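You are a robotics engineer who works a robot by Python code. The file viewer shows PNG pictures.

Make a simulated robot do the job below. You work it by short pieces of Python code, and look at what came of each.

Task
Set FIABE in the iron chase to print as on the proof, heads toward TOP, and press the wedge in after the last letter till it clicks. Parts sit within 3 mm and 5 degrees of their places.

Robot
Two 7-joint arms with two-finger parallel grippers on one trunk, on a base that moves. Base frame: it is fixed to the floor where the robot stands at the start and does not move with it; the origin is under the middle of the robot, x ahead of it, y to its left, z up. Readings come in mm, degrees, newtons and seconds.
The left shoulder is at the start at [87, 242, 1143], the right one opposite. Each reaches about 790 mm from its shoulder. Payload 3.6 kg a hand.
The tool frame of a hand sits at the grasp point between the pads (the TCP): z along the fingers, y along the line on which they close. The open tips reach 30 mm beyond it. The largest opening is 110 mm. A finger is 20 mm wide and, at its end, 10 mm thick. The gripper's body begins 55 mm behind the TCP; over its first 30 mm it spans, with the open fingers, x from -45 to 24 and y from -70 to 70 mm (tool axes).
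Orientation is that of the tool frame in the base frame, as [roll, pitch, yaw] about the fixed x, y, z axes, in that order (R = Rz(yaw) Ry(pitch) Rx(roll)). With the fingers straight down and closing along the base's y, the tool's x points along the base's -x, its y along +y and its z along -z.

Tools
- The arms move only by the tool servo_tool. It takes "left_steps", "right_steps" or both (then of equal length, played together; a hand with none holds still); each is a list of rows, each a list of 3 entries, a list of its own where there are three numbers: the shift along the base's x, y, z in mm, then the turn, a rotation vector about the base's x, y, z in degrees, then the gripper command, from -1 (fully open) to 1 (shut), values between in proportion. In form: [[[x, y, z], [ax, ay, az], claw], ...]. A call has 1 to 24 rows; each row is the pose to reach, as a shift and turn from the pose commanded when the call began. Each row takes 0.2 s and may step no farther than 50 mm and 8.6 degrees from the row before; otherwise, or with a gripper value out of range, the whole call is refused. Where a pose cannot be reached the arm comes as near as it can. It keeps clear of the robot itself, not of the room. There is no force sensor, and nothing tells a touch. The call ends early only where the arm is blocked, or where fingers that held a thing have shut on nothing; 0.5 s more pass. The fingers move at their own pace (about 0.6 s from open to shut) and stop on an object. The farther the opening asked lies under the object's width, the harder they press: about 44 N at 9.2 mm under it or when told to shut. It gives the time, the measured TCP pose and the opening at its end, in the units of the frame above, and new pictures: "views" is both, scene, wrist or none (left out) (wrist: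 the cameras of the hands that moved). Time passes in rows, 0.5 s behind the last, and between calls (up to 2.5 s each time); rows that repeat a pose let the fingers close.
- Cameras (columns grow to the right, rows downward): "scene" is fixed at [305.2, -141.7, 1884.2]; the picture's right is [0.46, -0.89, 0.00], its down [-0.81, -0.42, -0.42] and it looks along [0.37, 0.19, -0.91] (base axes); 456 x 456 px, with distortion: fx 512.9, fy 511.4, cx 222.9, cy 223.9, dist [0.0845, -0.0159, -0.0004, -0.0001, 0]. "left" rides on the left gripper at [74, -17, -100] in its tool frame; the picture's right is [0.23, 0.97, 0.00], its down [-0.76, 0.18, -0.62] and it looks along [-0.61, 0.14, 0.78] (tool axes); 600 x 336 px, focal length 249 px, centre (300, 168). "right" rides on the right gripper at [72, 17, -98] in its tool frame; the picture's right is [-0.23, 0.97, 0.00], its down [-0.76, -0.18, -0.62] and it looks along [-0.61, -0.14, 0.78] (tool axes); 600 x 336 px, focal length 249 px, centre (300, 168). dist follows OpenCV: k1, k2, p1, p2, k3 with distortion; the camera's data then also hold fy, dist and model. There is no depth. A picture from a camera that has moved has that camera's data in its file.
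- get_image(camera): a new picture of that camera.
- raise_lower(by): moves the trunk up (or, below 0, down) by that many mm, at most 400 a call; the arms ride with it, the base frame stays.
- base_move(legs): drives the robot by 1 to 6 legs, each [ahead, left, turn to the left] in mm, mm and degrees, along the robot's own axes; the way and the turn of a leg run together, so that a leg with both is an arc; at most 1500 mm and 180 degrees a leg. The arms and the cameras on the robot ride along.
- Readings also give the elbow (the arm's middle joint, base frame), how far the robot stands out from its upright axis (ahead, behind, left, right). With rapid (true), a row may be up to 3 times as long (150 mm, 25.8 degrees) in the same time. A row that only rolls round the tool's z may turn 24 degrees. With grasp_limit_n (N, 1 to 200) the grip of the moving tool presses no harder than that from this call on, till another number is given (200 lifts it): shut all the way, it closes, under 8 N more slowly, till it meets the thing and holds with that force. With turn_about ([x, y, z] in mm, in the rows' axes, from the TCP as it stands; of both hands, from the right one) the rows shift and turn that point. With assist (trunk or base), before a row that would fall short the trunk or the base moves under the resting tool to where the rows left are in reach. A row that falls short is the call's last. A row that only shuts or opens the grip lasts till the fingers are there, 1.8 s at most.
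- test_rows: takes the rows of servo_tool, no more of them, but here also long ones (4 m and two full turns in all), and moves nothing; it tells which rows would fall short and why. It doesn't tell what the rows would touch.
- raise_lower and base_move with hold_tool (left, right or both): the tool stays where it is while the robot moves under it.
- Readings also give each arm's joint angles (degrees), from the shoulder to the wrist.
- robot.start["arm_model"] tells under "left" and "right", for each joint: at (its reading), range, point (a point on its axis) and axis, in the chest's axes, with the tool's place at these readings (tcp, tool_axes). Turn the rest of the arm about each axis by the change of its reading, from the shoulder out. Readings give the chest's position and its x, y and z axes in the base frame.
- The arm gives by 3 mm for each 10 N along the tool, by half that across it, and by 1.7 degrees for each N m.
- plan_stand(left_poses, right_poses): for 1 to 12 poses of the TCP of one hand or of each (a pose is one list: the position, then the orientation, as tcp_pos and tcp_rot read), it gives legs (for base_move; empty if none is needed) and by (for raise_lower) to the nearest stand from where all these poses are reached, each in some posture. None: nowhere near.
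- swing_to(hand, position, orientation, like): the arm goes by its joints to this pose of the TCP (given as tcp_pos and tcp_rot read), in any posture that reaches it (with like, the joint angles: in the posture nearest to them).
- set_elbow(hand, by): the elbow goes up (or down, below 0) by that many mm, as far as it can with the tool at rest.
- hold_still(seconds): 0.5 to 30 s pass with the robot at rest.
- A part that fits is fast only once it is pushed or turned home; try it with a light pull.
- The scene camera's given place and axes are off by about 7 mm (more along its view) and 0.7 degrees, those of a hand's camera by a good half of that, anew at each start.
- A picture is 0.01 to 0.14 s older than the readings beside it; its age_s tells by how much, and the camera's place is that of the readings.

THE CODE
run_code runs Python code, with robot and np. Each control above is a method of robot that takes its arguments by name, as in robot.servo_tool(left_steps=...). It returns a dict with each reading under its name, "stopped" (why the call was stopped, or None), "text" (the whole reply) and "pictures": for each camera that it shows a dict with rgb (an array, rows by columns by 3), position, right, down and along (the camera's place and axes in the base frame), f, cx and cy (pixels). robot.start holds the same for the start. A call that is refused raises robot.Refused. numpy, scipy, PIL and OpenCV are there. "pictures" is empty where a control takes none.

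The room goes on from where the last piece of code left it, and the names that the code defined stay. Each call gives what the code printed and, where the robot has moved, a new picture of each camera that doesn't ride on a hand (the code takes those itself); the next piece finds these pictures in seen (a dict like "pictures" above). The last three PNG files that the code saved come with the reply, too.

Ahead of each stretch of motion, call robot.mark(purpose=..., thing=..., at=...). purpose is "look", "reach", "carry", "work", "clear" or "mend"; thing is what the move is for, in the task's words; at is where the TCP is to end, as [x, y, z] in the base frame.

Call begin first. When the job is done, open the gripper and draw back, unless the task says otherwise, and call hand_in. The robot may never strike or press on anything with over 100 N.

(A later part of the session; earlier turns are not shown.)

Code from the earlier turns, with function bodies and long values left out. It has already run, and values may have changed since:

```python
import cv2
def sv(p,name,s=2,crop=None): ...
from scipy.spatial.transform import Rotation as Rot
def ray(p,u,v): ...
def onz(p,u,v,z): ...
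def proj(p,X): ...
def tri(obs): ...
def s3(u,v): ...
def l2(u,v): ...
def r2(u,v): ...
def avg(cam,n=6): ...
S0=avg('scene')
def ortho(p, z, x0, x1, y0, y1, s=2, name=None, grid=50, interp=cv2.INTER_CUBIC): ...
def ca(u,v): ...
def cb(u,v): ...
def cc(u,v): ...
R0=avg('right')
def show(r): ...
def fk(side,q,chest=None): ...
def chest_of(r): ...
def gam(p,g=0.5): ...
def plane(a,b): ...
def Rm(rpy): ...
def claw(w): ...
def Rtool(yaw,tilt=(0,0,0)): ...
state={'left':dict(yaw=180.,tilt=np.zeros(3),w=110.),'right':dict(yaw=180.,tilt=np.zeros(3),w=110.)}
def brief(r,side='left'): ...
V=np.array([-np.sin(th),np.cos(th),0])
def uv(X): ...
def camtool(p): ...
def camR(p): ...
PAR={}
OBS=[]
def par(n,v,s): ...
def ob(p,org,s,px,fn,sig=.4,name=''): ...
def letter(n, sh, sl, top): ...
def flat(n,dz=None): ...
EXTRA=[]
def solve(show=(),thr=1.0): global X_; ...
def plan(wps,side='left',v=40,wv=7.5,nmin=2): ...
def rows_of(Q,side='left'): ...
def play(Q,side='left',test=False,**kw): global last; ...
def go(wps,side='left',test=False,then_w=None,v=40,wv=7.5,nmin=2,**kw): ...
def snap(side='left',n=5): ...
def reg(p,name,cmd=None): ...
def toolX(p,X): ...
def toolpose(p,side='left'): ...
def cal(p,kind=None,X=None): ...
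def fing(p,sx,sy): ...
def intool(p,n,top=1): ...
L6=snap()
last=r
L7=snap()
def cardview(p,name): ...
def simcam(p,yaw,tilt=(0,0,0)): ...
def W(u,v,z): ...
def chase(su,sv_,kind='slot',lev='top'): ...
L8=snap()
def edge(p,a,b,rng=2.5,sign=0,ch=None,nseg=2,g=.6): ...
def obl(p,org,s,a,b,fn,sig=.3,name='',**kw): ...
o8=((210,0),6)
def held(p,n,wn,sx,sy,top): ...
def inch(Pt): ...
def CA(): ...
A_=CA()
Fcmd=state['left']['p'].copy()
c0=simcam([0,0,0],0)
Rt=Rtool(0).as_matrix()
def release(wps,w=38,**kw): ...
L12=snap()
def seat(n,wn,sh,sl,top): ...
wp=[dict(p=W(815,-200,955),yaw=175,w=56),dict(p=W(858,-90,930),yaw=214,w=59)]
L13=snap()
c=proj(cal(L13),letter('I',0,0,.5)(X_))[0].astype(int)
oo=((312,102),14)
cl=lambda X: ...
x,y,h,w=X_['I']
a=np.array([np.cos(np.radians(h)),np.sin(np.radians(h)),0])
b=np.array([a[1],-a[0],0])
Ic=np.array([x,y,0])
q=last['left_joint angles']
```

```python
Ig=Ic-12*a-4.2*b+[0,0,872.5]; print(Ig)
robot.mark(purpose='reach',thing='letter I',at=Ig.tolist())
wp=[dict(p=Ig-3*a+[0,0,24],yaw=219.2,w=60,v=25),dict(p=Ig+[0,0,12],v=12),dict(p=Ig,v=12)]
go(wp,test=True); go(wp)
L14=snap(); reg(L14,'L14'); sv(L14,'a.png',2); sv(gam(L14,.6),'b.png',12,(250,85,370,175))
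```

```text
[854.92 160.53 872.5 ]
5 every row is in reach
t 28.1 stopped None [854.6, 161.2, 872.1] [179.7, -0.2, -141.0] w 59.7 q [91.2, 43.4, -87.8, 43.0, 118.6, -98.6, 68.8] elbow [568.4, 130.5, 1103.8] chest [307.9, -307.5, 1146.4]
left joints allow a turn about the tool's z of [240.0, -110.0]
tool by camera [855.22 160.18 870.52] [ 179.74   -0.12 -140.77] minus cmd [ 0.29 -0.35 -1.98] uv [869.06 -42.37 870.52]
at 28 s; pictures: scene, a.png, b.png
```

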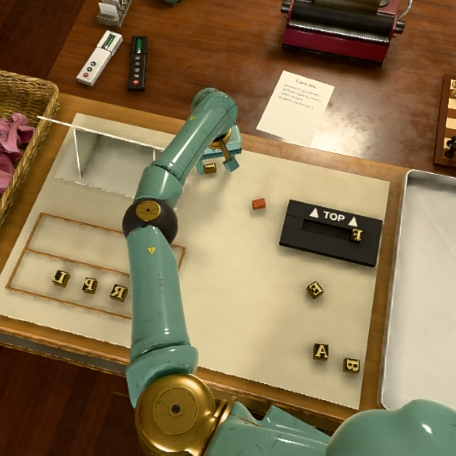

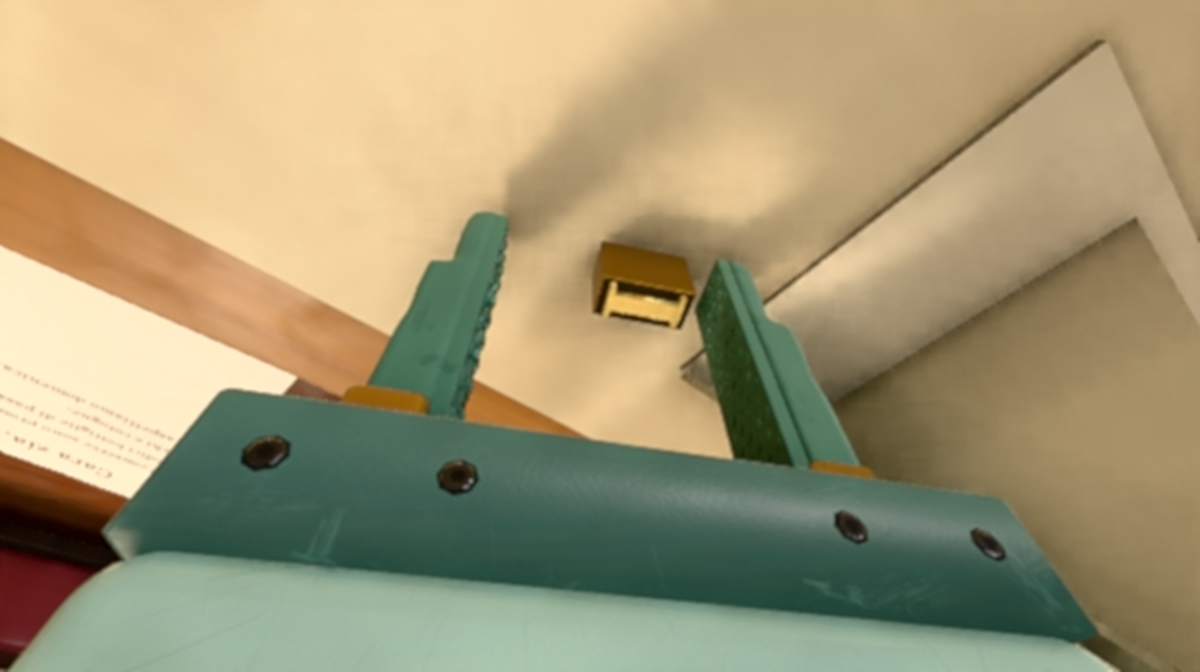

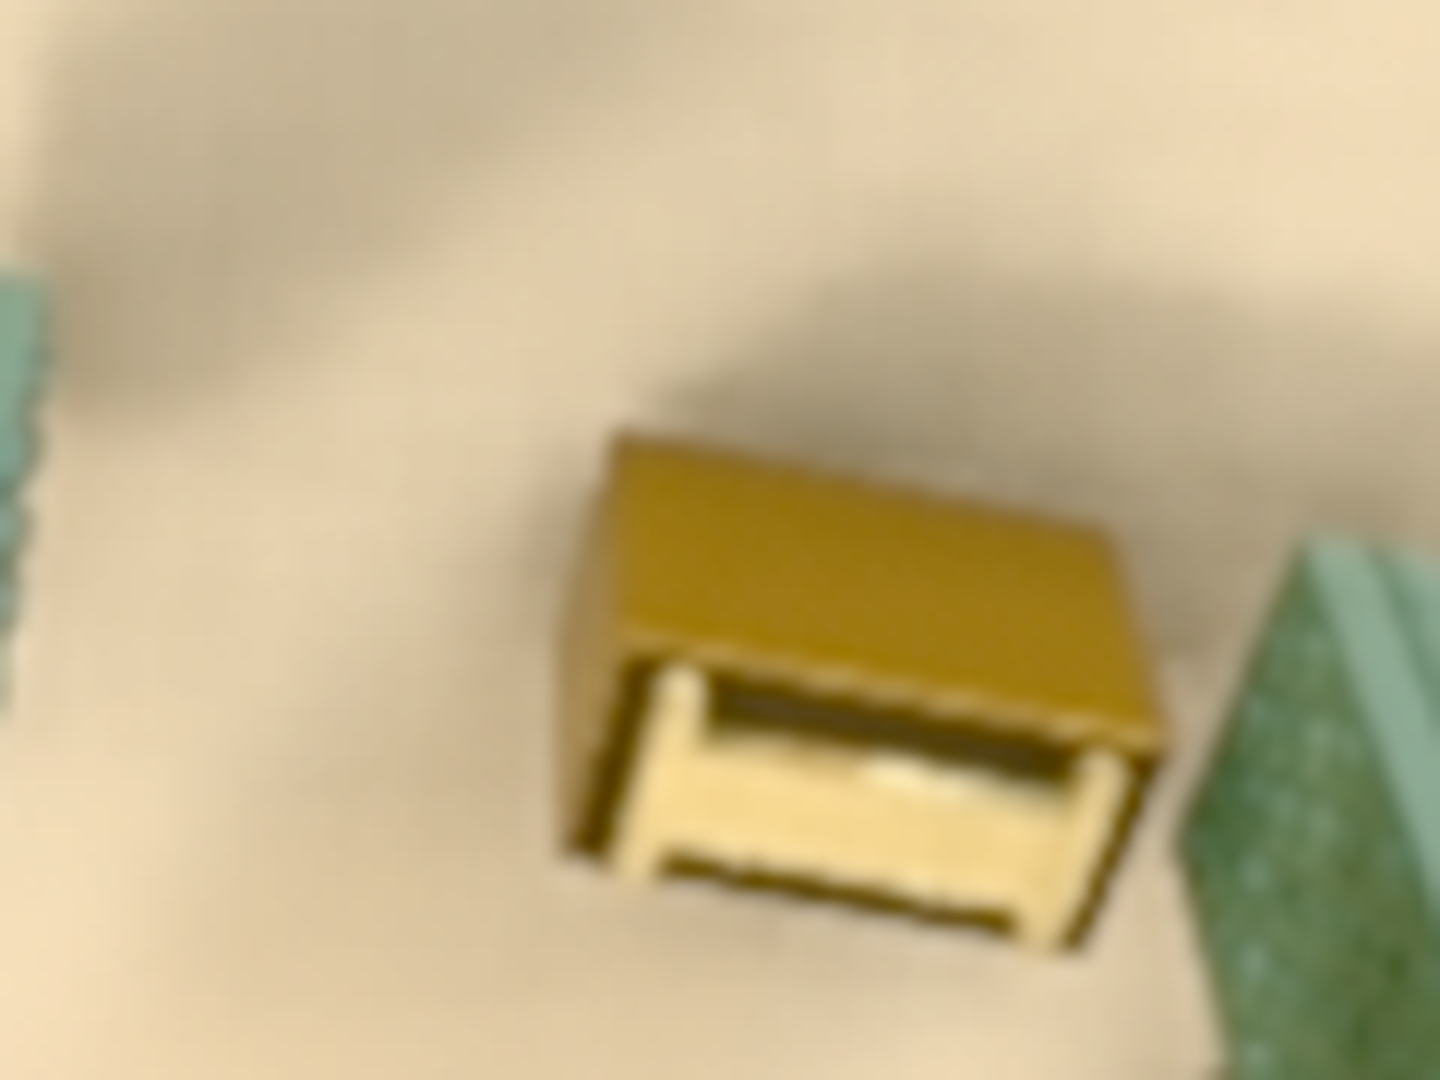

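```python
BIAS=np.array([.15,-.4,-.3])
def reg2(p,name,cmd=None):
    p['name']=name; cmd=state['left']['p'] if cmd is None else cmd
    par('n'+name,np.r_[.8*(cmd+BIAS-p['t']),0,0,0],[.35,.35,.35,.07,.07,.07])
reg2(L14,'L14')
for px,a_ in [((616,424),(-1,1,0)),((1110,522),(1,1,0)),((1174,742),(1,1,1)),((1081,957),(1,-1,1)),((557,857),(-1,-1,1)),((560,635),(-1,-1,0))]: ob(L14,(250,85),12,px,letter('I',*a_),.4,'I14')
solve(['zm','H','I','nL14'],1.3); print(intool(L14,'I'))
s=state['left']; play(np.array([np.r_[s['p'],s['yaw'],0,0,0,w_] for w_ in (51,43,35,0)]),grasp_limit_n=30)
L15=snap(); reg2(L15,'L15'); sv(gam(L15,.6),'b.png',12,(250,85,370,175))
```

```text
zm [829.27] +- [0.76]
H [21.04] +- [0.21]
I [850.88 172.32 128.93  13.1 ] +- [0.33 0.36 0.37 0.2 ]
nL14 [-0.39  0.18  1.31  0.    0.    0.  ] +- [0.28 0.29 0.31 0.07 0.07 0.07]
rms 0.37 [(183, 'seam', [-1.3, 0.0]), (190, 'sF', [-1.2, 1.9]), (191, 'sF', [-0.0, -2.2]), (192, 'sF', [1.5, -1.7])]
[-4.55 11.66 21.56]
t 29.7 stopped None [854.0, 162.5, 871.0] [179.6, -0.1, -140.9] w 27.4 q [91.2, 43.0, -87.7, 42.2, 118.7, -99.0, 68.6] elbow [570.2, 126.9, 1102.2] chest [307.7, -307.6, 1146.4]
left joints allow a turn about the tool's z of [240.0, -110.0]
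tool by camera [855.84 161.48 871.19] [ 179.61   -0.17 -140.8 ] minus cmd [ 0.91  0.95 -1.31] uv [869.96 -41.25 871.19]
at 30 s; pictures: scene, b.png
```

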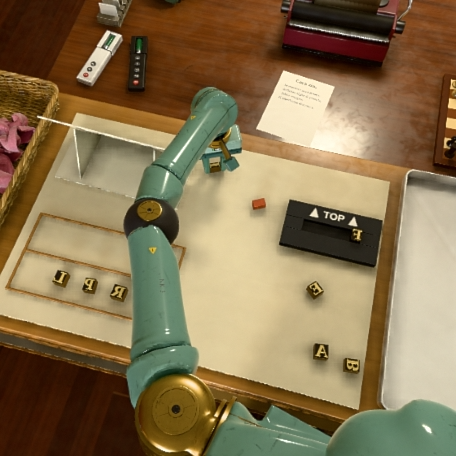

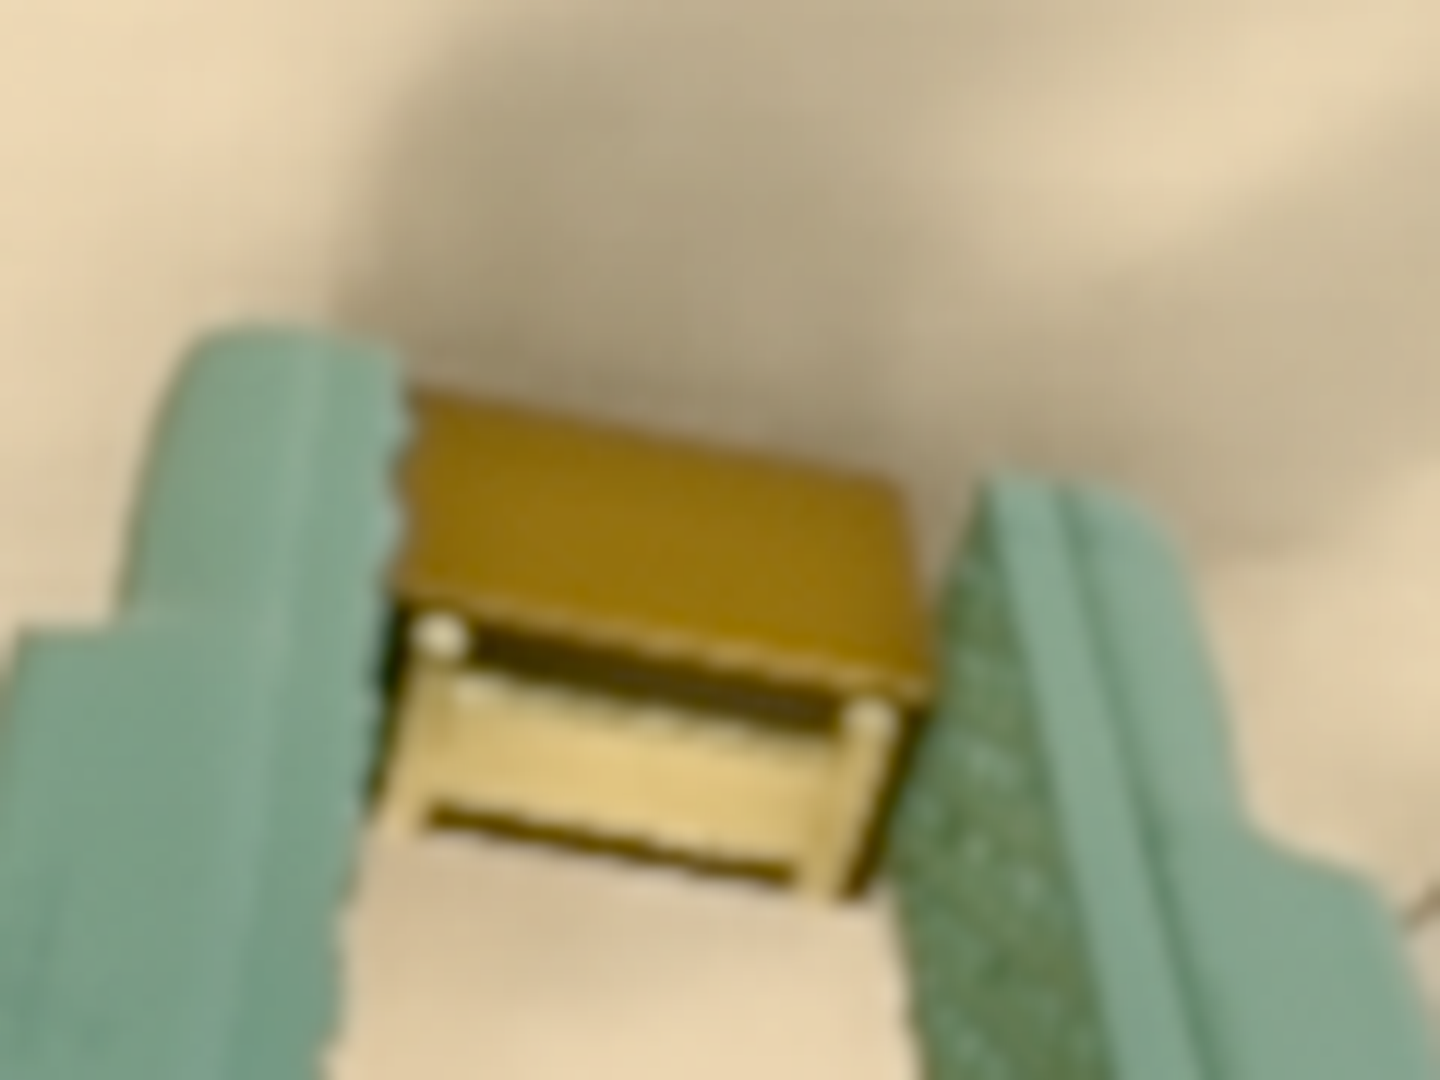

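```python
par('hI',[-4.55,0,21.56,0,0,0],[1,.15,1,.5,.7,.5])
for px,a_ in [((939,682),(1,1,1)),((410,383),(1,-1,0)),((902,480),(1,1,0)),((866,906),(-1,1,1))]: ob(L15,(250,85),12,px,held(L15,'hI','I',*a_),.35,'hI')
EXTRA.append(lambda X:(held(L15,'hI','I',0,0,0)(X)[2]-X['zm'][0])/.2)
solve(['hI','ch','sF'],2.5)
def cmd_for(hn,u_,v_,z_,yaw=None):
    yaw=X_['ch'][2]+90 if yaw is None else yaw
    Pt=np.r_[X_['ch'][:2],X_['zm'][0]+X_['cht'][0]]+CA()@[u_,v_,z_]; e=X_[hn]
    return Pt-Rtool(yaw).apply(e[:3]+Rot.from_rotvec(np.radians(e[3:])).apply([0,0,X_['H'][0]]))-BIAS
print(cmd_for('hF',0,-53.3,-10.2),Fcmd)
YC=X_['ch'][2]+90; A_=CA()
robot.mark(purpose='carry',thing='letter I',at=cmd_for('hI',0,-36,-10).tolist())
s=state['left']
wp=[dict(p=s['p']-8*V+[0,0,25],v=20),dict(p=W(850,-105,925),yaw=207),dict(p=cmd_for('hI',0,-22,30),yaw=YC+6),dict(p=cmd_for('hI',0,-32.5,5),yaw=YC,v=14)]
go(wp,test=True); go(wp)
L16=snap(); reg2(L16,'L16'); sv(gam(L16,.5),'b.png',6,(195,0,445,215))
```

```text
hI [-4.29  0.06 21.84 -0.32 -0.98 -0.24] +- [0.36 0.12 0.61 0.41 0.68 0.42]
ch [ 830.22 -143.49   13.09] +- [0.34 0.43 0.09]
sF [  0.22 -53.38   0.77] +- [0.57 0.71 1.73]
rms 0.37 []
[ 842.38 -195.73  881.36] [ 842.84 -196.64  880.  ]
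19 every row is in reach
t 33.9 stopped None [834.4, -170.1, 896.3] [179.9, 0.1, 102.9] w 27.3 q [88.6, 22.0, -79.9, 71.5, 113.8, -111.5, 7.3] elbow [622.1, 28.2, 1083.7] chest [308.2, -307.6, 1146.1]
left joints allow a turn about the tool's z of [190.0, -190.0]
tool by camera [ 836.09 -170.52  895.02] [179.94   0.16 103.02] minus cmd [-0.11 -0.25 -0.43] uv [ 773.81 -359.64  895.02]
at 34 s; pictures: scene, b.png
```

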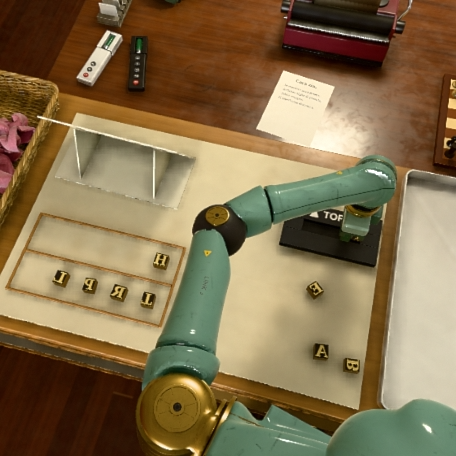

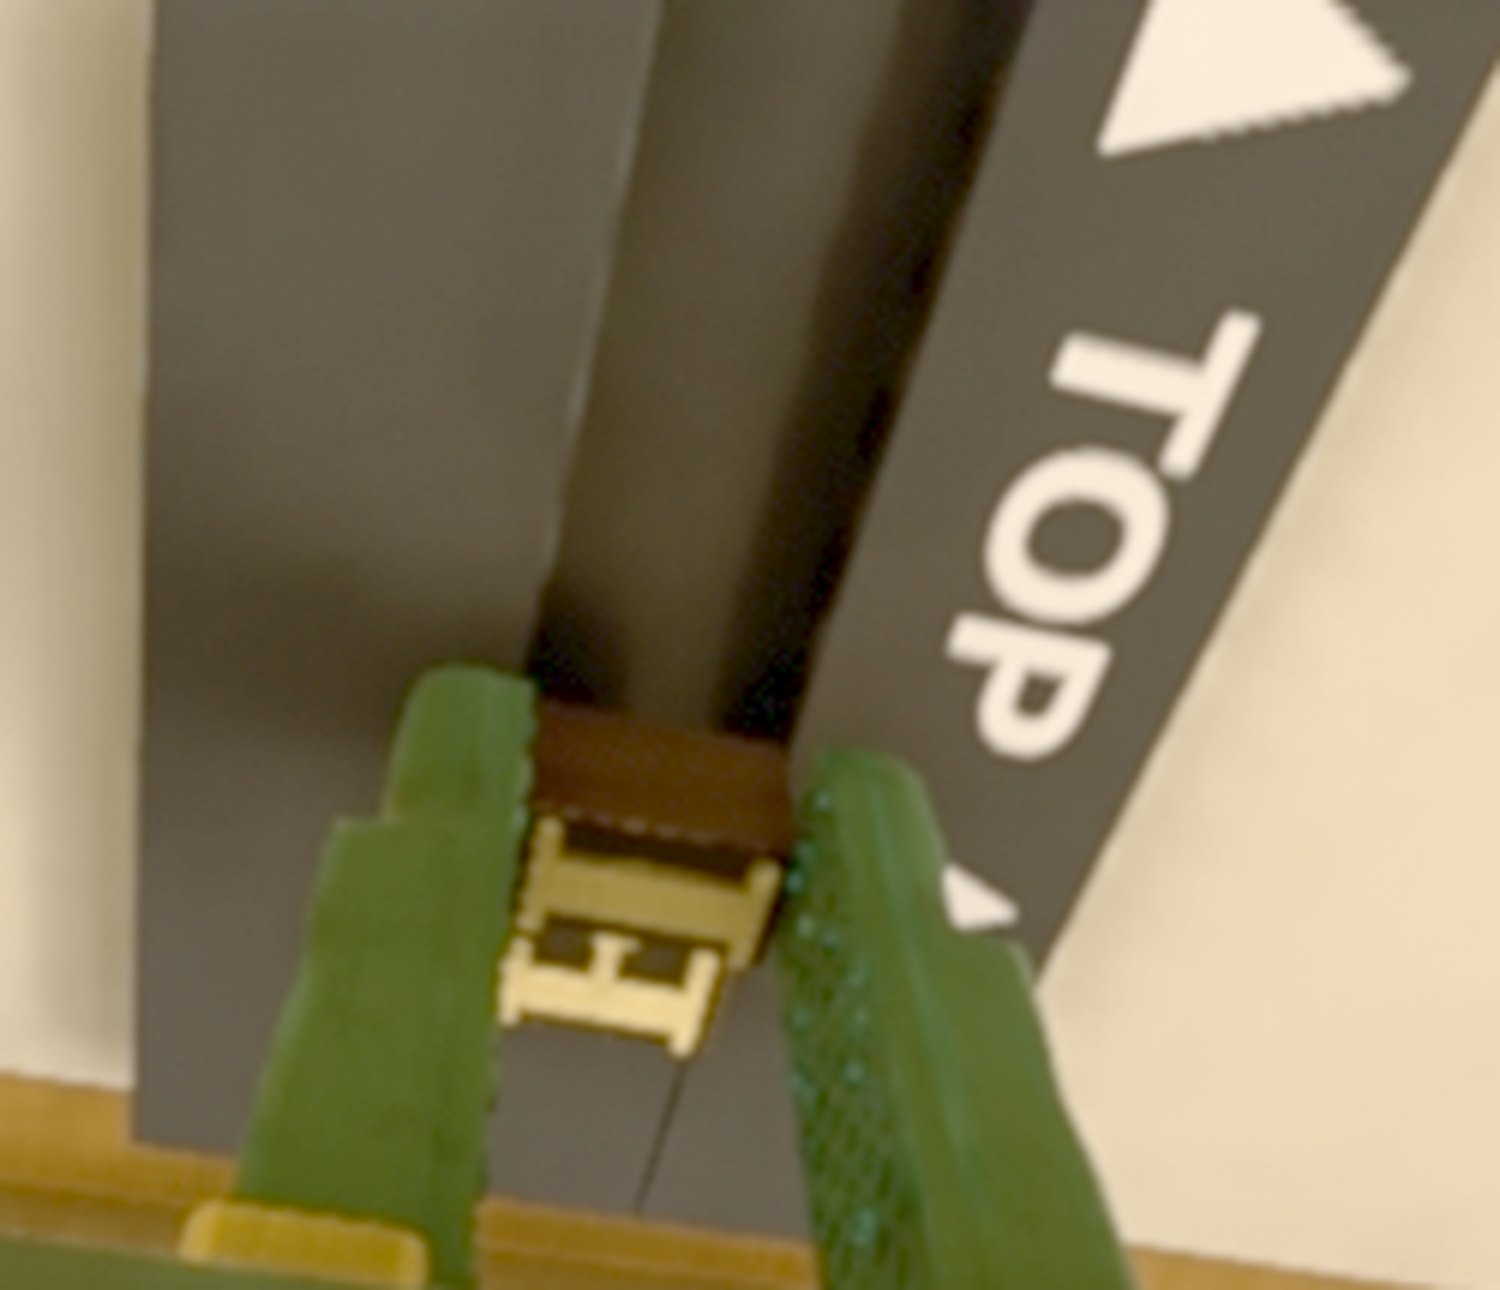

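```python
def gmask(p):
    m=np.zeros((336,600),np.uint8); c=cal(p); t,R=toolX(p,X_); w=p['w']/2
    def box(x0,x1,y0,y1,z0,z1):
        pts=np.array([[x,y,z] for x in (x0,x1) for y in (y0,y1) for z in (z0,z1)])@R.T+t
        cv2.fillConvexPoly(m,cv2.convexHull(proj(c,pts).astype(np.int32)),1)
    for s_ in (1,-1): box(-10,10,s_*w,s_*(w+12),0,31); box(-10,10,s_*w,s_*(w+17),-55,3)
    if w<15: box(-15,15,-14,14,18,46)
    cv2.fillPoly(m,[np.array([(111,195),(502,250),(550,318),(560,336),(0,336),(52,265)],np.int32)],1)
    return cv2.dilate(m,np.ones((11,11),np.uint8))
def autochase(p,free_v=-64,O=True):
    if 'n'+p['name'] not in X_: X_['n'+p['name']]=PAR['n'+p['name']][0].copy()
    m=gmask(p); c=cal(p); n=0
    for fn,nm,sig in [(chase([-1,-1],[-1,1],'cho'),'near out',.3),(chase([1,1],[-1,1],'cho'),'far out',.3),(chase([1,1],[free_v/64.5,1]),'far in',.3),(chase([-1,1],[-1,-1],'cho'),'end out',.3)]:
        E=fn(X_); t=np.linspace(.03,.97,200); q=proj(c,E[0]+t[:,None]*(E[1]-E[0]))
        ok=(q[:,0]>5)&(q[:,0]<594)&(q[:,1]>3)&(q[:,1]<330); ok[ok]&=m[q[ok,1].astype(int),q[ok,0].astype(int)]==0
        idx=np.where(ok)[0]
        for run in np.split(idx,np.where(np.diff(idx)>1)[0]+1):
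            if len(run)<2: continue
            a_,b_=q[run[0]],q[run[-1]]; L=np.linalg.norm(b_-a_)
            if L<10: continue
            for e in edge(p,a_,b_,rng=4,nseg=2 if L>60 else 1): OBS.append((p,e,fn,sig,nm+p['name'])); n+=1
    if O:
        q=proj(c,flat('O','cht')(X_))[0]
        if 12<q[1]<300 and m[int(q[1])-6:int(q[1])+6,int(q[0])-6:int(q[0])+6].max()==0:
            g=((p['rgb']/255.)**.6).mean(2); x0,y0=int(q[0])-16,max(0,int(q[1])-16); sub=cv2.resize(g[y0:y0+33,x0:x0+33],None,fx=4,fy=4,interpolation=cv2.INTER_LINEAR)
            k,lab,stt,cen=cv2.connectedComponentsWithStats((sub<(sub.max()+sub.min())/2).astype(np.uint8)); l=lab[int((q[1]-y0+.5)*4),int((q[0]-x0+.5)*4)]
            e=(cen[l]+.5)/4-.5+[x0,y0]
            if l>0 and np.linalg.norm(e-q)<4: OBS.append((p,e,flat('O','cht'),.3,'O'+p['name'])); n+=1
    print('chase obs',n)
autochase(L16,-22); solve(['ch','nL16'],2.5)
cur=inch(held(L16,'hI','I',0,0,0)(X_)); print(cur)
def insert(cur,v_,depth=10.6,u_=0):
    A_=CA()
    go([dict(d=A_@[u_-cur[0],0,1-cur[2]],v=5),dict(d=A_@[0,0,-7],v=5),dict(d=A_@[0,v_-cur[1],-2.5],v=4),dict(d=[0,0,8.5-depth],v=4)])
if abs(cur[0])<1.2 and -34<cur[1]<-31:
    insert(cur,-36.8)
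    L17=snap(); reg2(L17,'L17'); sv(gam(L17,.5),'b.png',6,(185,0,455,225)); autochase(L17,-24); solve(['ch','nL17'],2.5); print(inch(held(L17,'hI','I',0,0,0)(X_)))
```

```text
chase obs 8
ch [ 830.34 -143.49   13.1 ] +- [0.3  0.42 0.08]
nL16 [-0.09 -0.01  0.12 -0.01 -0.01  0.01] +- [0.24 0.25 0.26 0.07 0.07 0.07]
rms 0.37 []
[ -0.4  -32.38   4.93]
t 35.2 stopped None [836.9, -172.8, 878.8] [180.0, -0.2, 103.0] w 27.3 q [87.1, 20.6, -80.0, 69.4, 111.6, -110.0, 6.1] elbow [623.0, 16.1, 1075.4] chest [308.0, -307.2, 1146.2]
left joints allow a turn about the tool's z of [180.0, -190.0]
tool by camera [ 837.39 -174.5   880.1 ] [179.84  -0.19 103.15] minus cmd [-0.2  -0.02  0.19] uv [ 774.15 -363.81  880.1 ]
chase obs 8
ch [ 830.24 -143.49   13.1 ] +- [0.27 0.42 0.08]
nL17 [ 0.29  0.3  -0.51 -0.01 -0.02  0.02] +- [0.21 0.25 0.24 0.07 0.07 0.07]
rms 0.37 []
[  0.59 -36.06 -10.93]
at 35 s; pictures: scene, b.png
```

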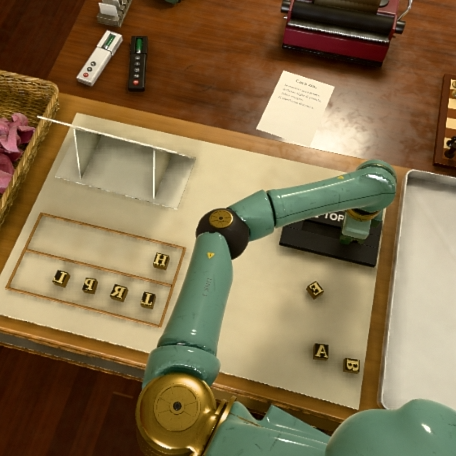

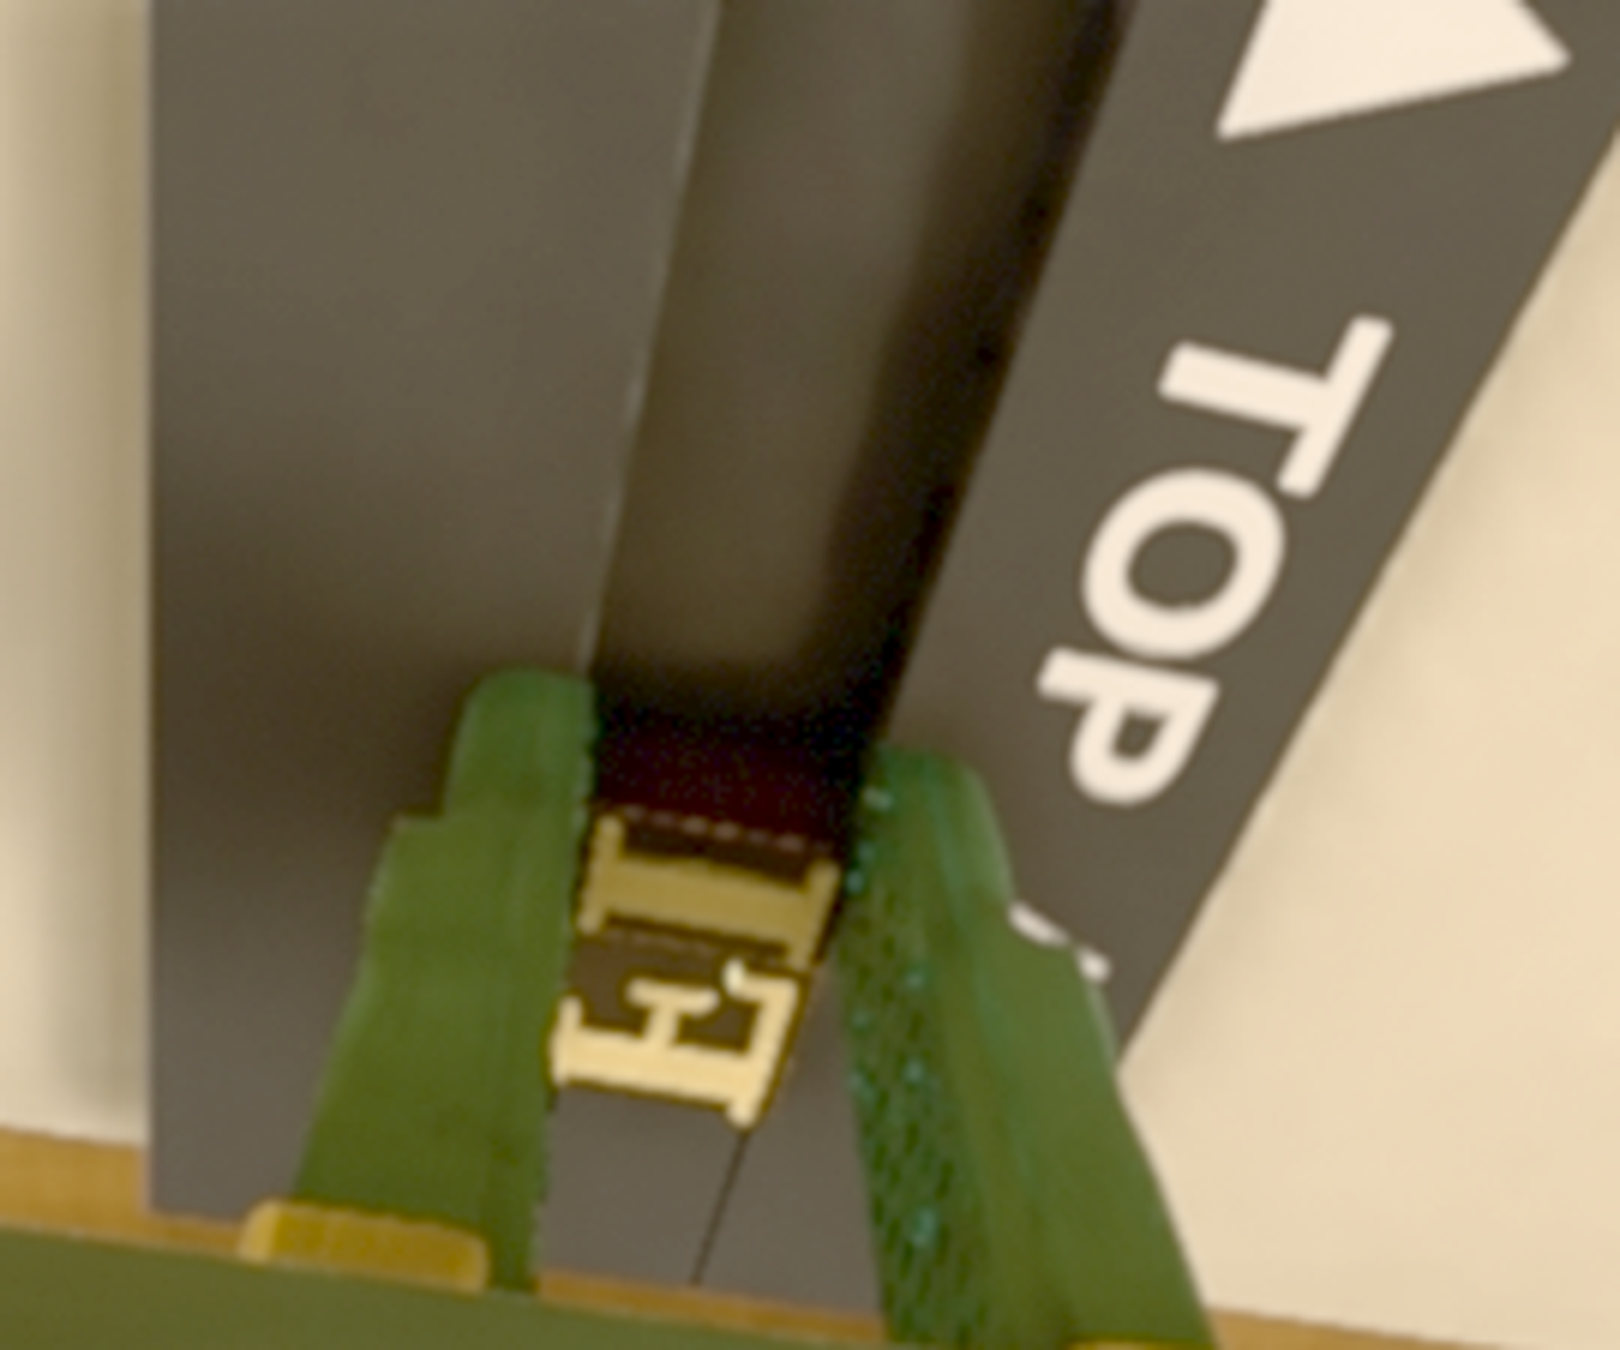

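```python
oc=((295,270),12)
par('A',[575,-224,22,26],[20,20,10,5]);par('B',[579,-287,112,23],[20,20,10,5]);par('E',[689,-164,62,22],[20,20,10,5])
for px,a_ in [((238,877),(1,1,1)),((404,893),(1,-1,1)),((404,1058),(-1,-1,1)),((216,1068),(-1,1,0)),((383,1086),(-1,-1,0))]: ob(S0,*oc,px,letter('A',*a_),.5,'As')
for px,a_ in [((608,1054),(1,-1,1)),((780,1072),(-1,-1,1)),((778,1222),(-1,1,1)),((578,1221),(1,1,0)),((748,1243),(-1,1,0))]: ob(S0,*oc,px,letter('B',*a_),.5,'Bs')
for px,a_ in [((250,128),(1,-1,1)),((352,256),(-1,-1,1)),((130,229),(1,1,0)),((228,356),(-1,1,0))]: ob(S0,*oc,px,letter('E',*a_),.5,'Es')
solve(['A','B','E'],2.5)
Ag=np.r_[X_['A'][:2],872.8]-BIAS*[1,1,0]
robot.mark(purpose='clear',thing='letter I',at=(state['left']['p']+[0,0,22]).tolist())
release([dict(d=[0,0,22],v=15)])
L18=snap(); reg2(L18,'L18'); sv(gam(L18,.5),'a.png',8,(240,90,380,200))
robot.mark(purpose='reach',thing='letter A',at=Ag.tolist())
wp=[dict(d=[-45,-8,22],w=44),dict(p=Ag+[22,4,46],yaw=X_['A'][2]+90,w=46),dict(p=Ag+[0,0,26],v=20)]
go(wp,test=True); go(wp)
L19=snap(); reg2(L19,'L19'); sv(L19,'c.png',2); sv(gam(L19,.6),'b.png',12,(245,65,365,165))
```

```text
A [ 578.16 -226.35   22.78   27.35] +- [0.75 0.65 1.34 0.89]
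B [ 581.74 -289.93  111.19   23.59] +- [0.8  0.66 1.42 0.88]
E [ 690.69 -165.6    61.13   22.26] +- [0.73 0.66 1.78 1.11]
rms 0.36 []
t 36.5 stopped None [838.0, -173.8, 899.9] [-179.9, -0.2, 103.0] w 38.0 q [89.4, 20.9, -80.0, 70.3, 114.6, -112.4, 7.9] elbow [624.6, 21.8, 1088.5] chest [308.1, -307.7, 1146.2]
left joints allow a turn about the tool's z of [190.0, -190.0]
tool by camera [ 837.18 -174.22  901.21] [179.92  -0.24 103.2 ] minus cmd [-0.42  0.26 -0.71] uv [ 774.01 -363.49  901.21]
9 every row is in reach
t 38.8 stopped None [577.2, -226.3, 898.7] [179.9, -0.1, 112.8] w 44.2 q [95.0, 28.6, -96.1, 131.2, 113.5, -105.1, 68.9] elbow [612.4, 60.5, 1110.6] chest [307.9, -307.6, 1146.2]
left joints allow a turn about the tool's z of [270.0, -110.0]
tool by camera [ 577.74 -226.59  898.63] [179.84  -0.01 112.94] minus cmd [-0.27 -0.64 -0.17] uv [ 509.5  -354.31  898.63]
at 39 s; pictures: scene, a.png, c.png, b.png
```

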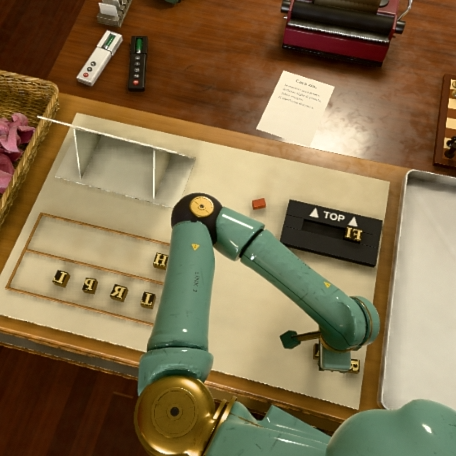

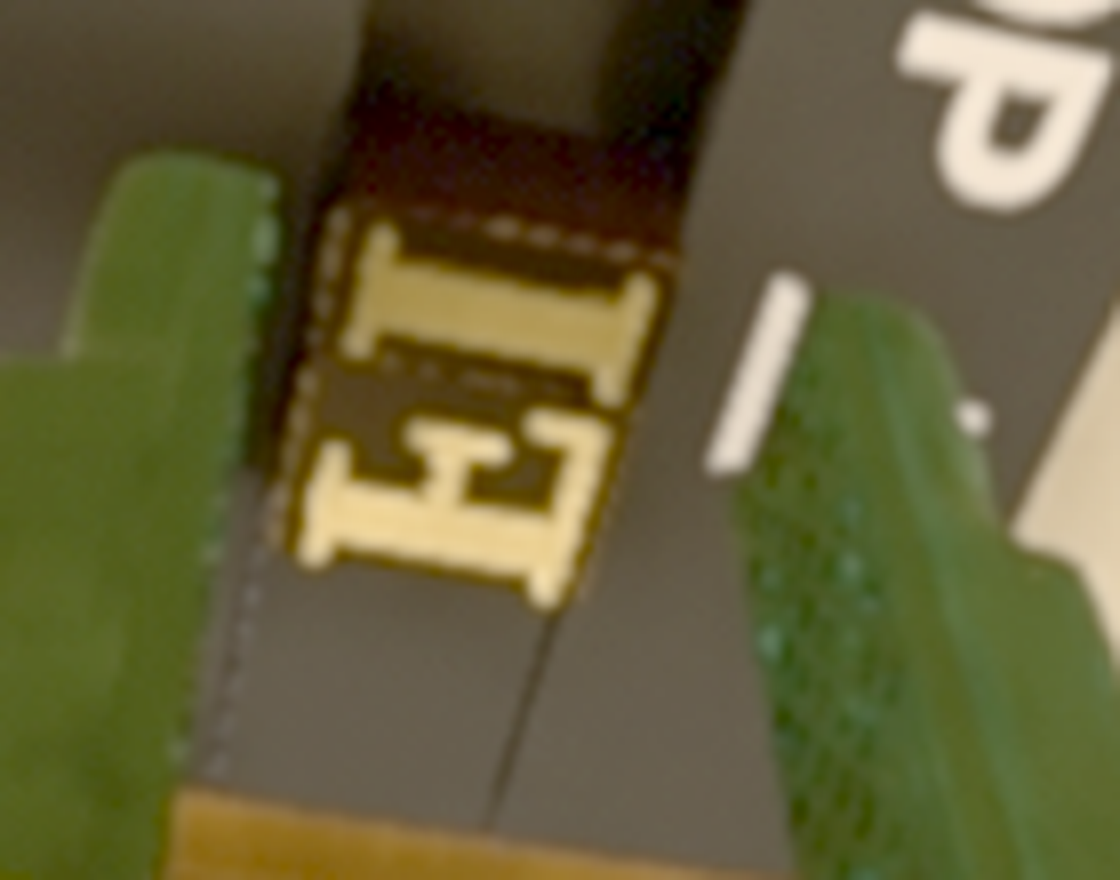

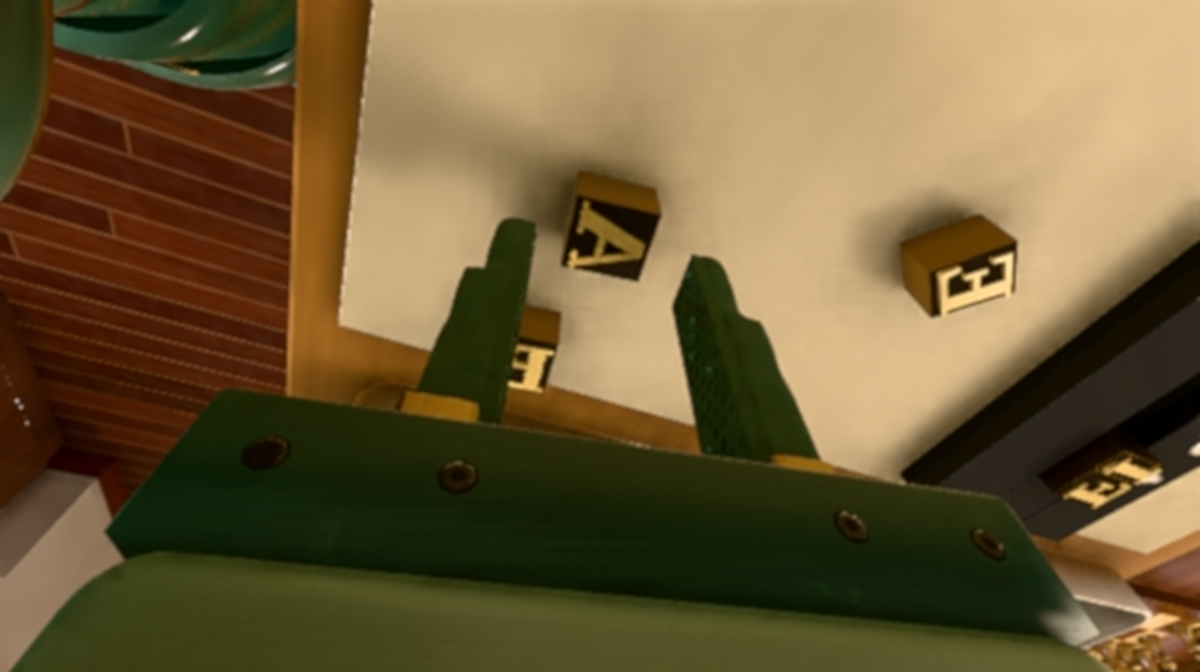

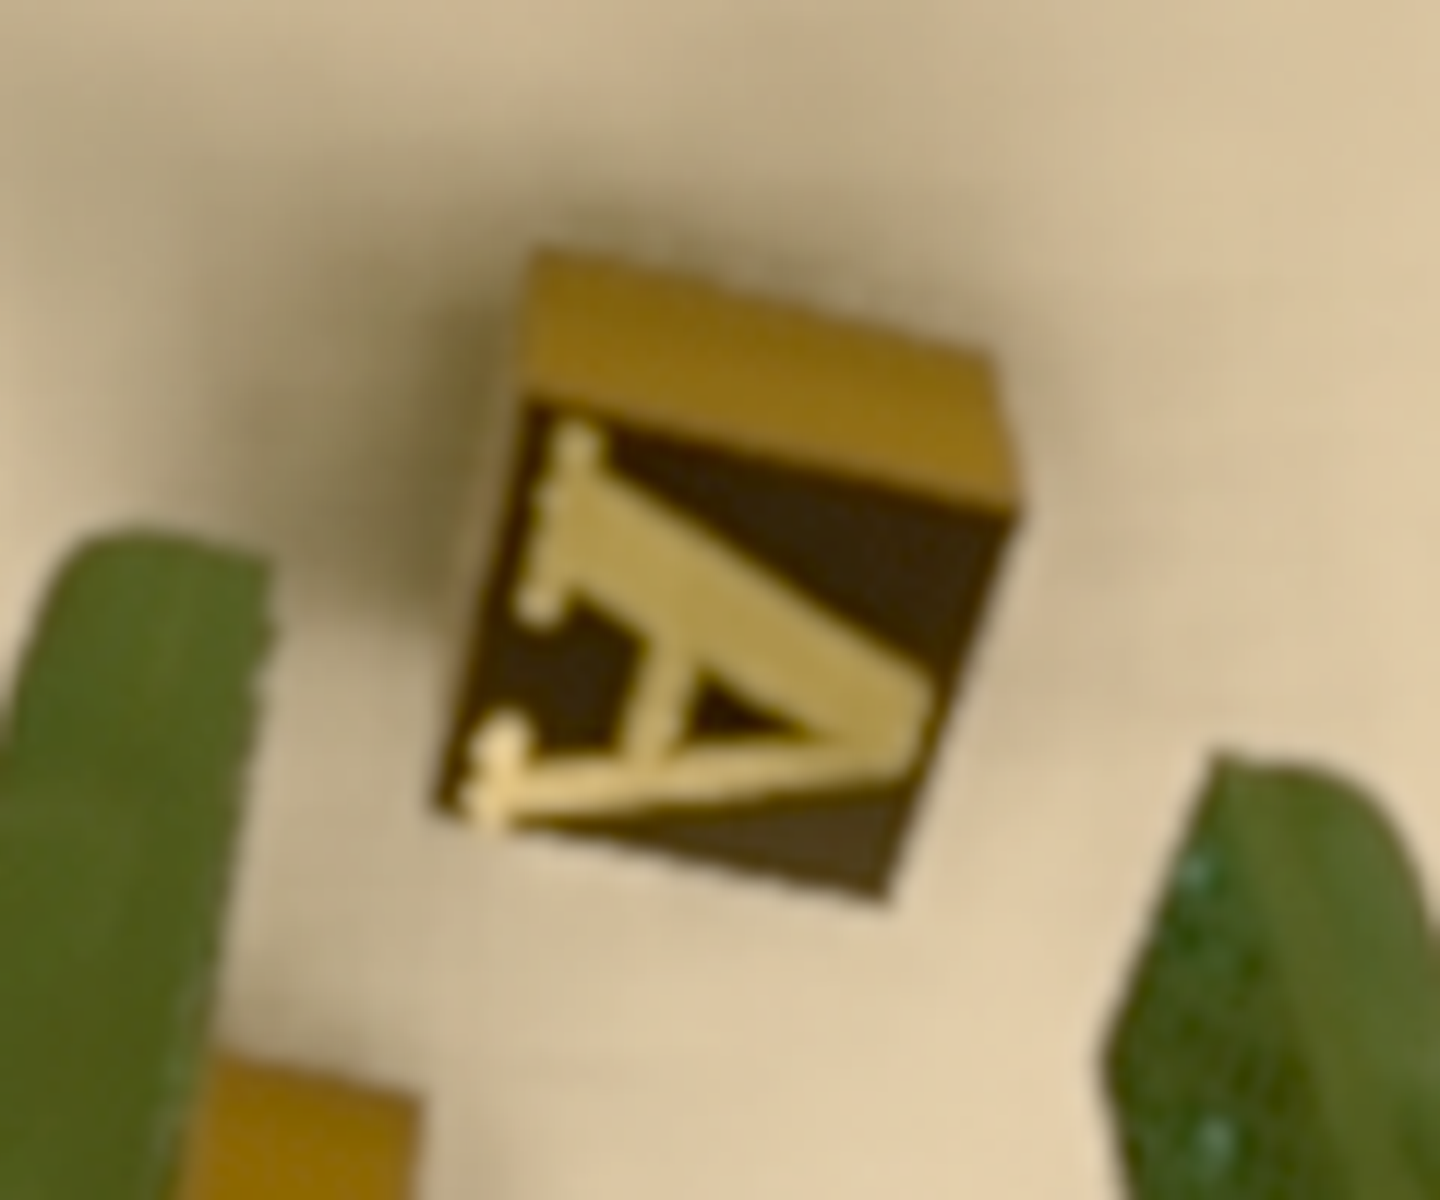

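```python
oo=((245,65),12)
for px,a_ in [((520,388),(-1,1,1)),((1031,508),(1,1,1)),((890,913),(1,-1,1)),((424,813),(-1,-1,1)),((533,240),(-1,1,0)),((989,349),(1,1,0))]: ob(L19,*oo,px,letter('A',*a_),.4,'A19')
ob(L19,*oo,(430,1095),letter('B',1,-1,0),.4,'B19'); ob(L19,(0,0),2,(339,325),flat('m1'),.6,'m1')
for px,a_ in [((900,243),(1,1,0)),((979,213),(1,-1,0)),((1019,240),(1,-1,1)),((904,289),(-1,1,0)),((933,319),(-1,1,1))]: ob(L19,(0,0),2,px,letter('E',*a_),.7,'E19')
solve(['zm','A','B','E','nL19'],2.5); print(intool(L19,'A'))
def grasp(p,n,zt=22.2,xt=0):
    t,R=toolX(p,X_); yaw=X_[n][2]+90
    d=letter(n,0,0,1)(X_)-Rtool(yaw).apply([xt,0,zt])-t; print('d',d)
    go([dict(d=[d[0],d[1],d[2]/2],yaw=yaw,v=14),dict(d=[0,0,d[2]/2],w=40,v=12)],then_w=0,grasp_limit_n=30)
grasp(L19,'A')
L20=snap(); reg2(L20,'L20'); sv(gam(L20,.6),'b.png',12,(250,85,370,175))
```

```text
zm [829.51] +- [0.63]
A [ 578.92 -226.47   21.81   25.86] +- [0.39 0.37 0.37 0.28]
B [ 582.75 -289.95  110.64   23.95] +- [0.53 0.5  1.2  0.72]
E [ 692.   -166.2   139.19   22.56] +- [0.75 0.47 1.88 0.84]
nL19 [ 0.06  0.14 -0.17  0.01  0.02 -0.03] +- [0.35 0.31 0.32 0.07 0.07 0.07]
rms 1.08 [(245, 'Es', [-7.8, 5.2]), (246, 'Es', [-4.6, -9.9]), (247, 'Es', [5.3, 9.4]), (248, 'Es', [8.7, -5.6]), (257, 'E19', [6.8, -7.5])]
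[-0.48  0.91 48.  ]
d [  1.12  -0.02 -25.79]
t 41.0 stopped None [578.2, -226.4, 873.0] [179.8, -0.3, 111.7] w 27.5 q [91.1, 28.4, -97.8, 129.5, 108.4, -104.4, 66.4] elbow [611.3, 58.2, 1089.8] chest [307.8, -307.6, 1146.2]
left joints allow a turn about the tool's z of [260.0, -110.0]
tool by camera [ 578.26 -225.39  873.22] [179.79  -0.34 111.68] minus cmd [-0.88  0.57  0.22] uv [ 510.28 -353.27  873.22]
at 41 s; pictures: scene, b.png
```

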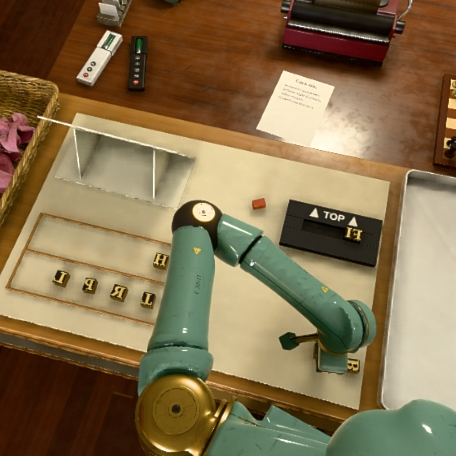

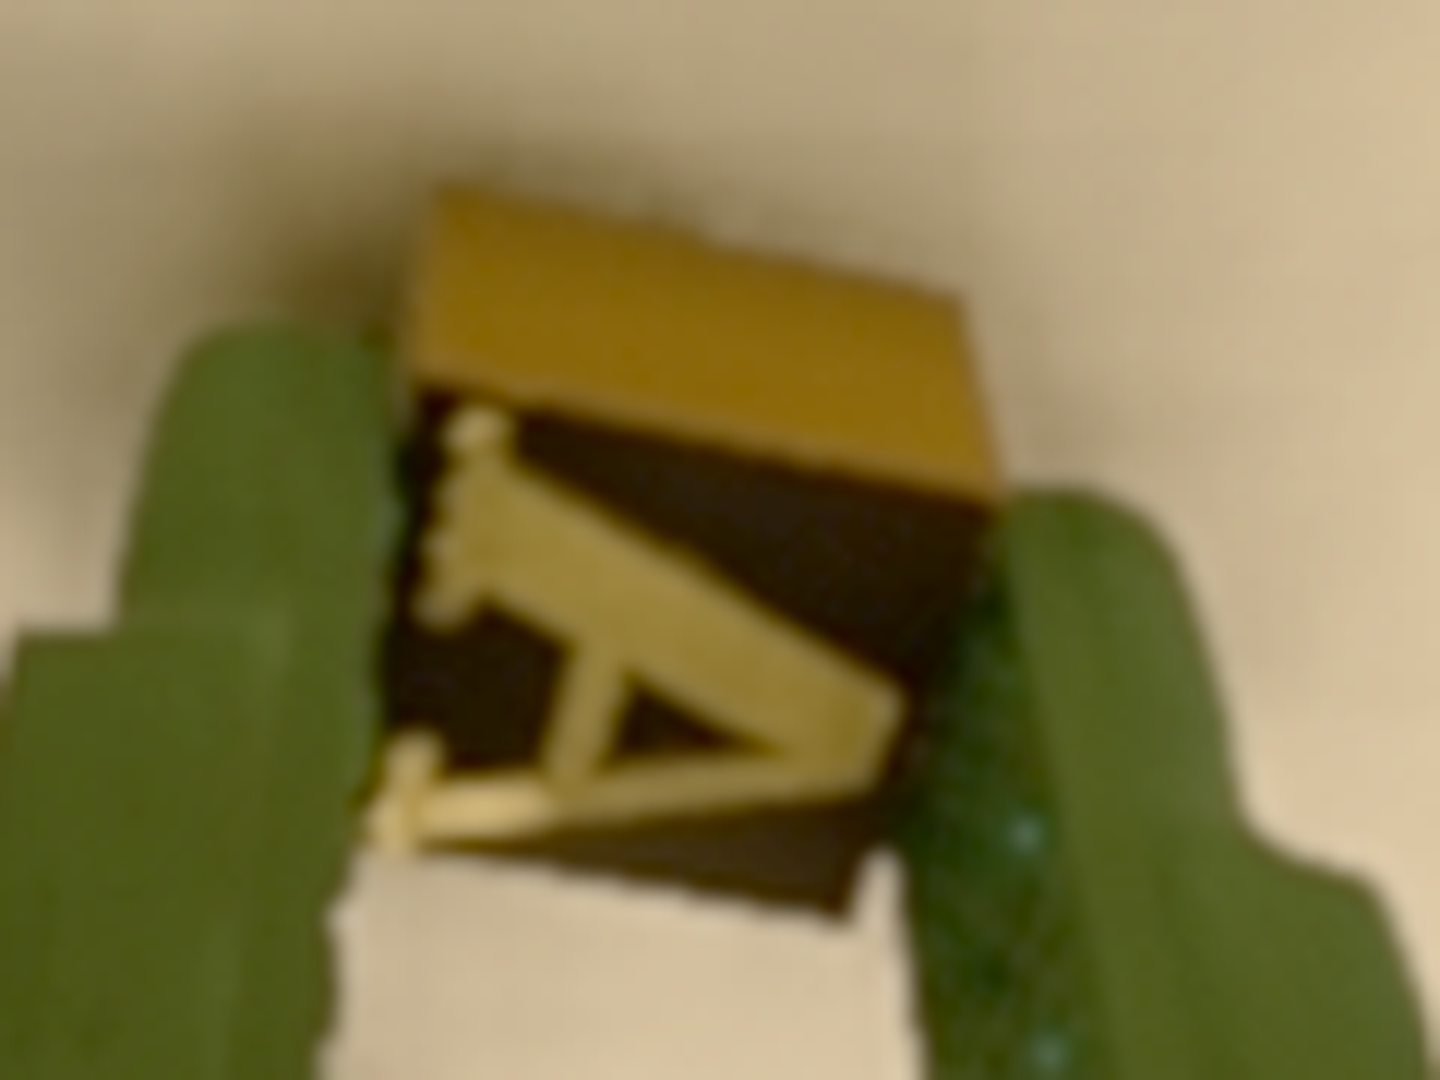

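```python
OBS[:]=[o for o in OBS if o[4]!='E19']; X_['E']=PAR['E'][0].copy()
for px,a_ in [((900,243),(-1,1,0)),((979,213),(1,1,0)),((1019,240),(1,1,1)),((904,289),(-1,-1,0)),((933,319),(-1,-1,1))]: ob(L19,(0,0),2,px,letter('E',*a_),.7,'E19')
def fitheld(p,n,picks,x0=0):
    par('h'+n,[x0,0,22.2,0,0,0],[1,.15,1,.5,.7,.5])
    for px,a_ in picks: ob(p,(250,85),12,px,held(p,'h'+n,n,*a_),.35,'h'+n)
    EXTRA.append(lambda X:(held(p,'h'+n,n,0,0,0)(X)[2]-X['zm'][0])/.2)
fitheld(L20,'A',[((415,375),(1,-1,1)),((1006,498),(1,1,1)),((437,180),(1,-1,0)),((961,296),(1,1,0)),((847,926),(-1,1,1))])
solve(['hA','A','B','E','ch','cht','zm'],2.5)
def carry(n,v_,mid=None):
    robot.mark(purpose='carry',thing='letter '+n,at=cmd_for('h'+n,0,v_,-10).tolist())
    s=state['left']; e=cmd_for('h'+n,-.2,v_+3.5,5); up=cmd_for('h'+n,-8,v_+8,32)
    dirn=(up-s['p'])*[1,1,0]; dirn/=np.linalg.norm(dirn)
    wp=[dict(p=s['p']+dirn*6+[0,0,34],yaw=s['yaw']+.05*(YC-s['yaw']),v=22),dict(p=up,yaw=YC+.06*(s['yaw']-YC)),dict(p=e,yaw=YC,v=14)]
    go(wp,test=True); go(wp)
carry('A',-16.4)
L21=snap(); reg2(L21,'L21'); sv(gam(L21,.5),'a.png',6,(195,0,445,215))
autochase(L21,4); solve(['ch','nL21'],2.5); cur=inch(held(L21,'hA','A',0,0,0)(X_)); print(cur)
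```

```text
hA [-0.15 -0.07 22.39 -0.14  0.17  0.2 ] +- [0.3  0.11 0.55 0.36 0.46 0.31]
A [ 578.82 -226.39   21.86   25.67] +- [0.38 0.36 0.36 0.22]
B [ 582.75 -289.92  110.76   23.92] +- [0.53 0.48 1.19 0.72]
E [ 691.59 -165.74   61.46   22.62] +- [0.54 0.39 0.85 0.57]
ch [ 830.19 -143.29   13.11] +- [0.26 0.37 0.08]
cht [18.65] +- [0.69]
zm [829.62] +- [0.55]
rms 0.37 []
11 every row is in reach
t 43.6 stopped None [831.3, -155.3, 895.7] [-179.9, -0.2, 103.3] w 27.5 q [89.3, 24.2, -81.3, 73.0, 114.8, -110.7, 6.9] elbow [615.0, 40.4, 1088.3] chest [308.0, -307.6, 1146.7]
left joints allow a turn about the tool's z of [190.0, -190.0]
tool by camera [ 833.19 -156.15  896.23] [-179.92   -0.11  103.3 ] minus cmd [ 0.42 -0.73 -0.61] uv [ 774.32 -344.98  896.23]
chase obs 8
ch [ 830.2  -143.32   13.1 ] +- [0.25 0.37 0.08]
nL21 [-0.09 -0.07 -0.24  0.03 -0.   -0.01] +- [0.19 0.28 0.27 0.07 0.07 0.07]
rms 0.39 [(273, 'end outL21', [-3.4, 0.0])]
[ -0.16 -13.21   4.48]
at 44 s; pictures: scene, a.png
```

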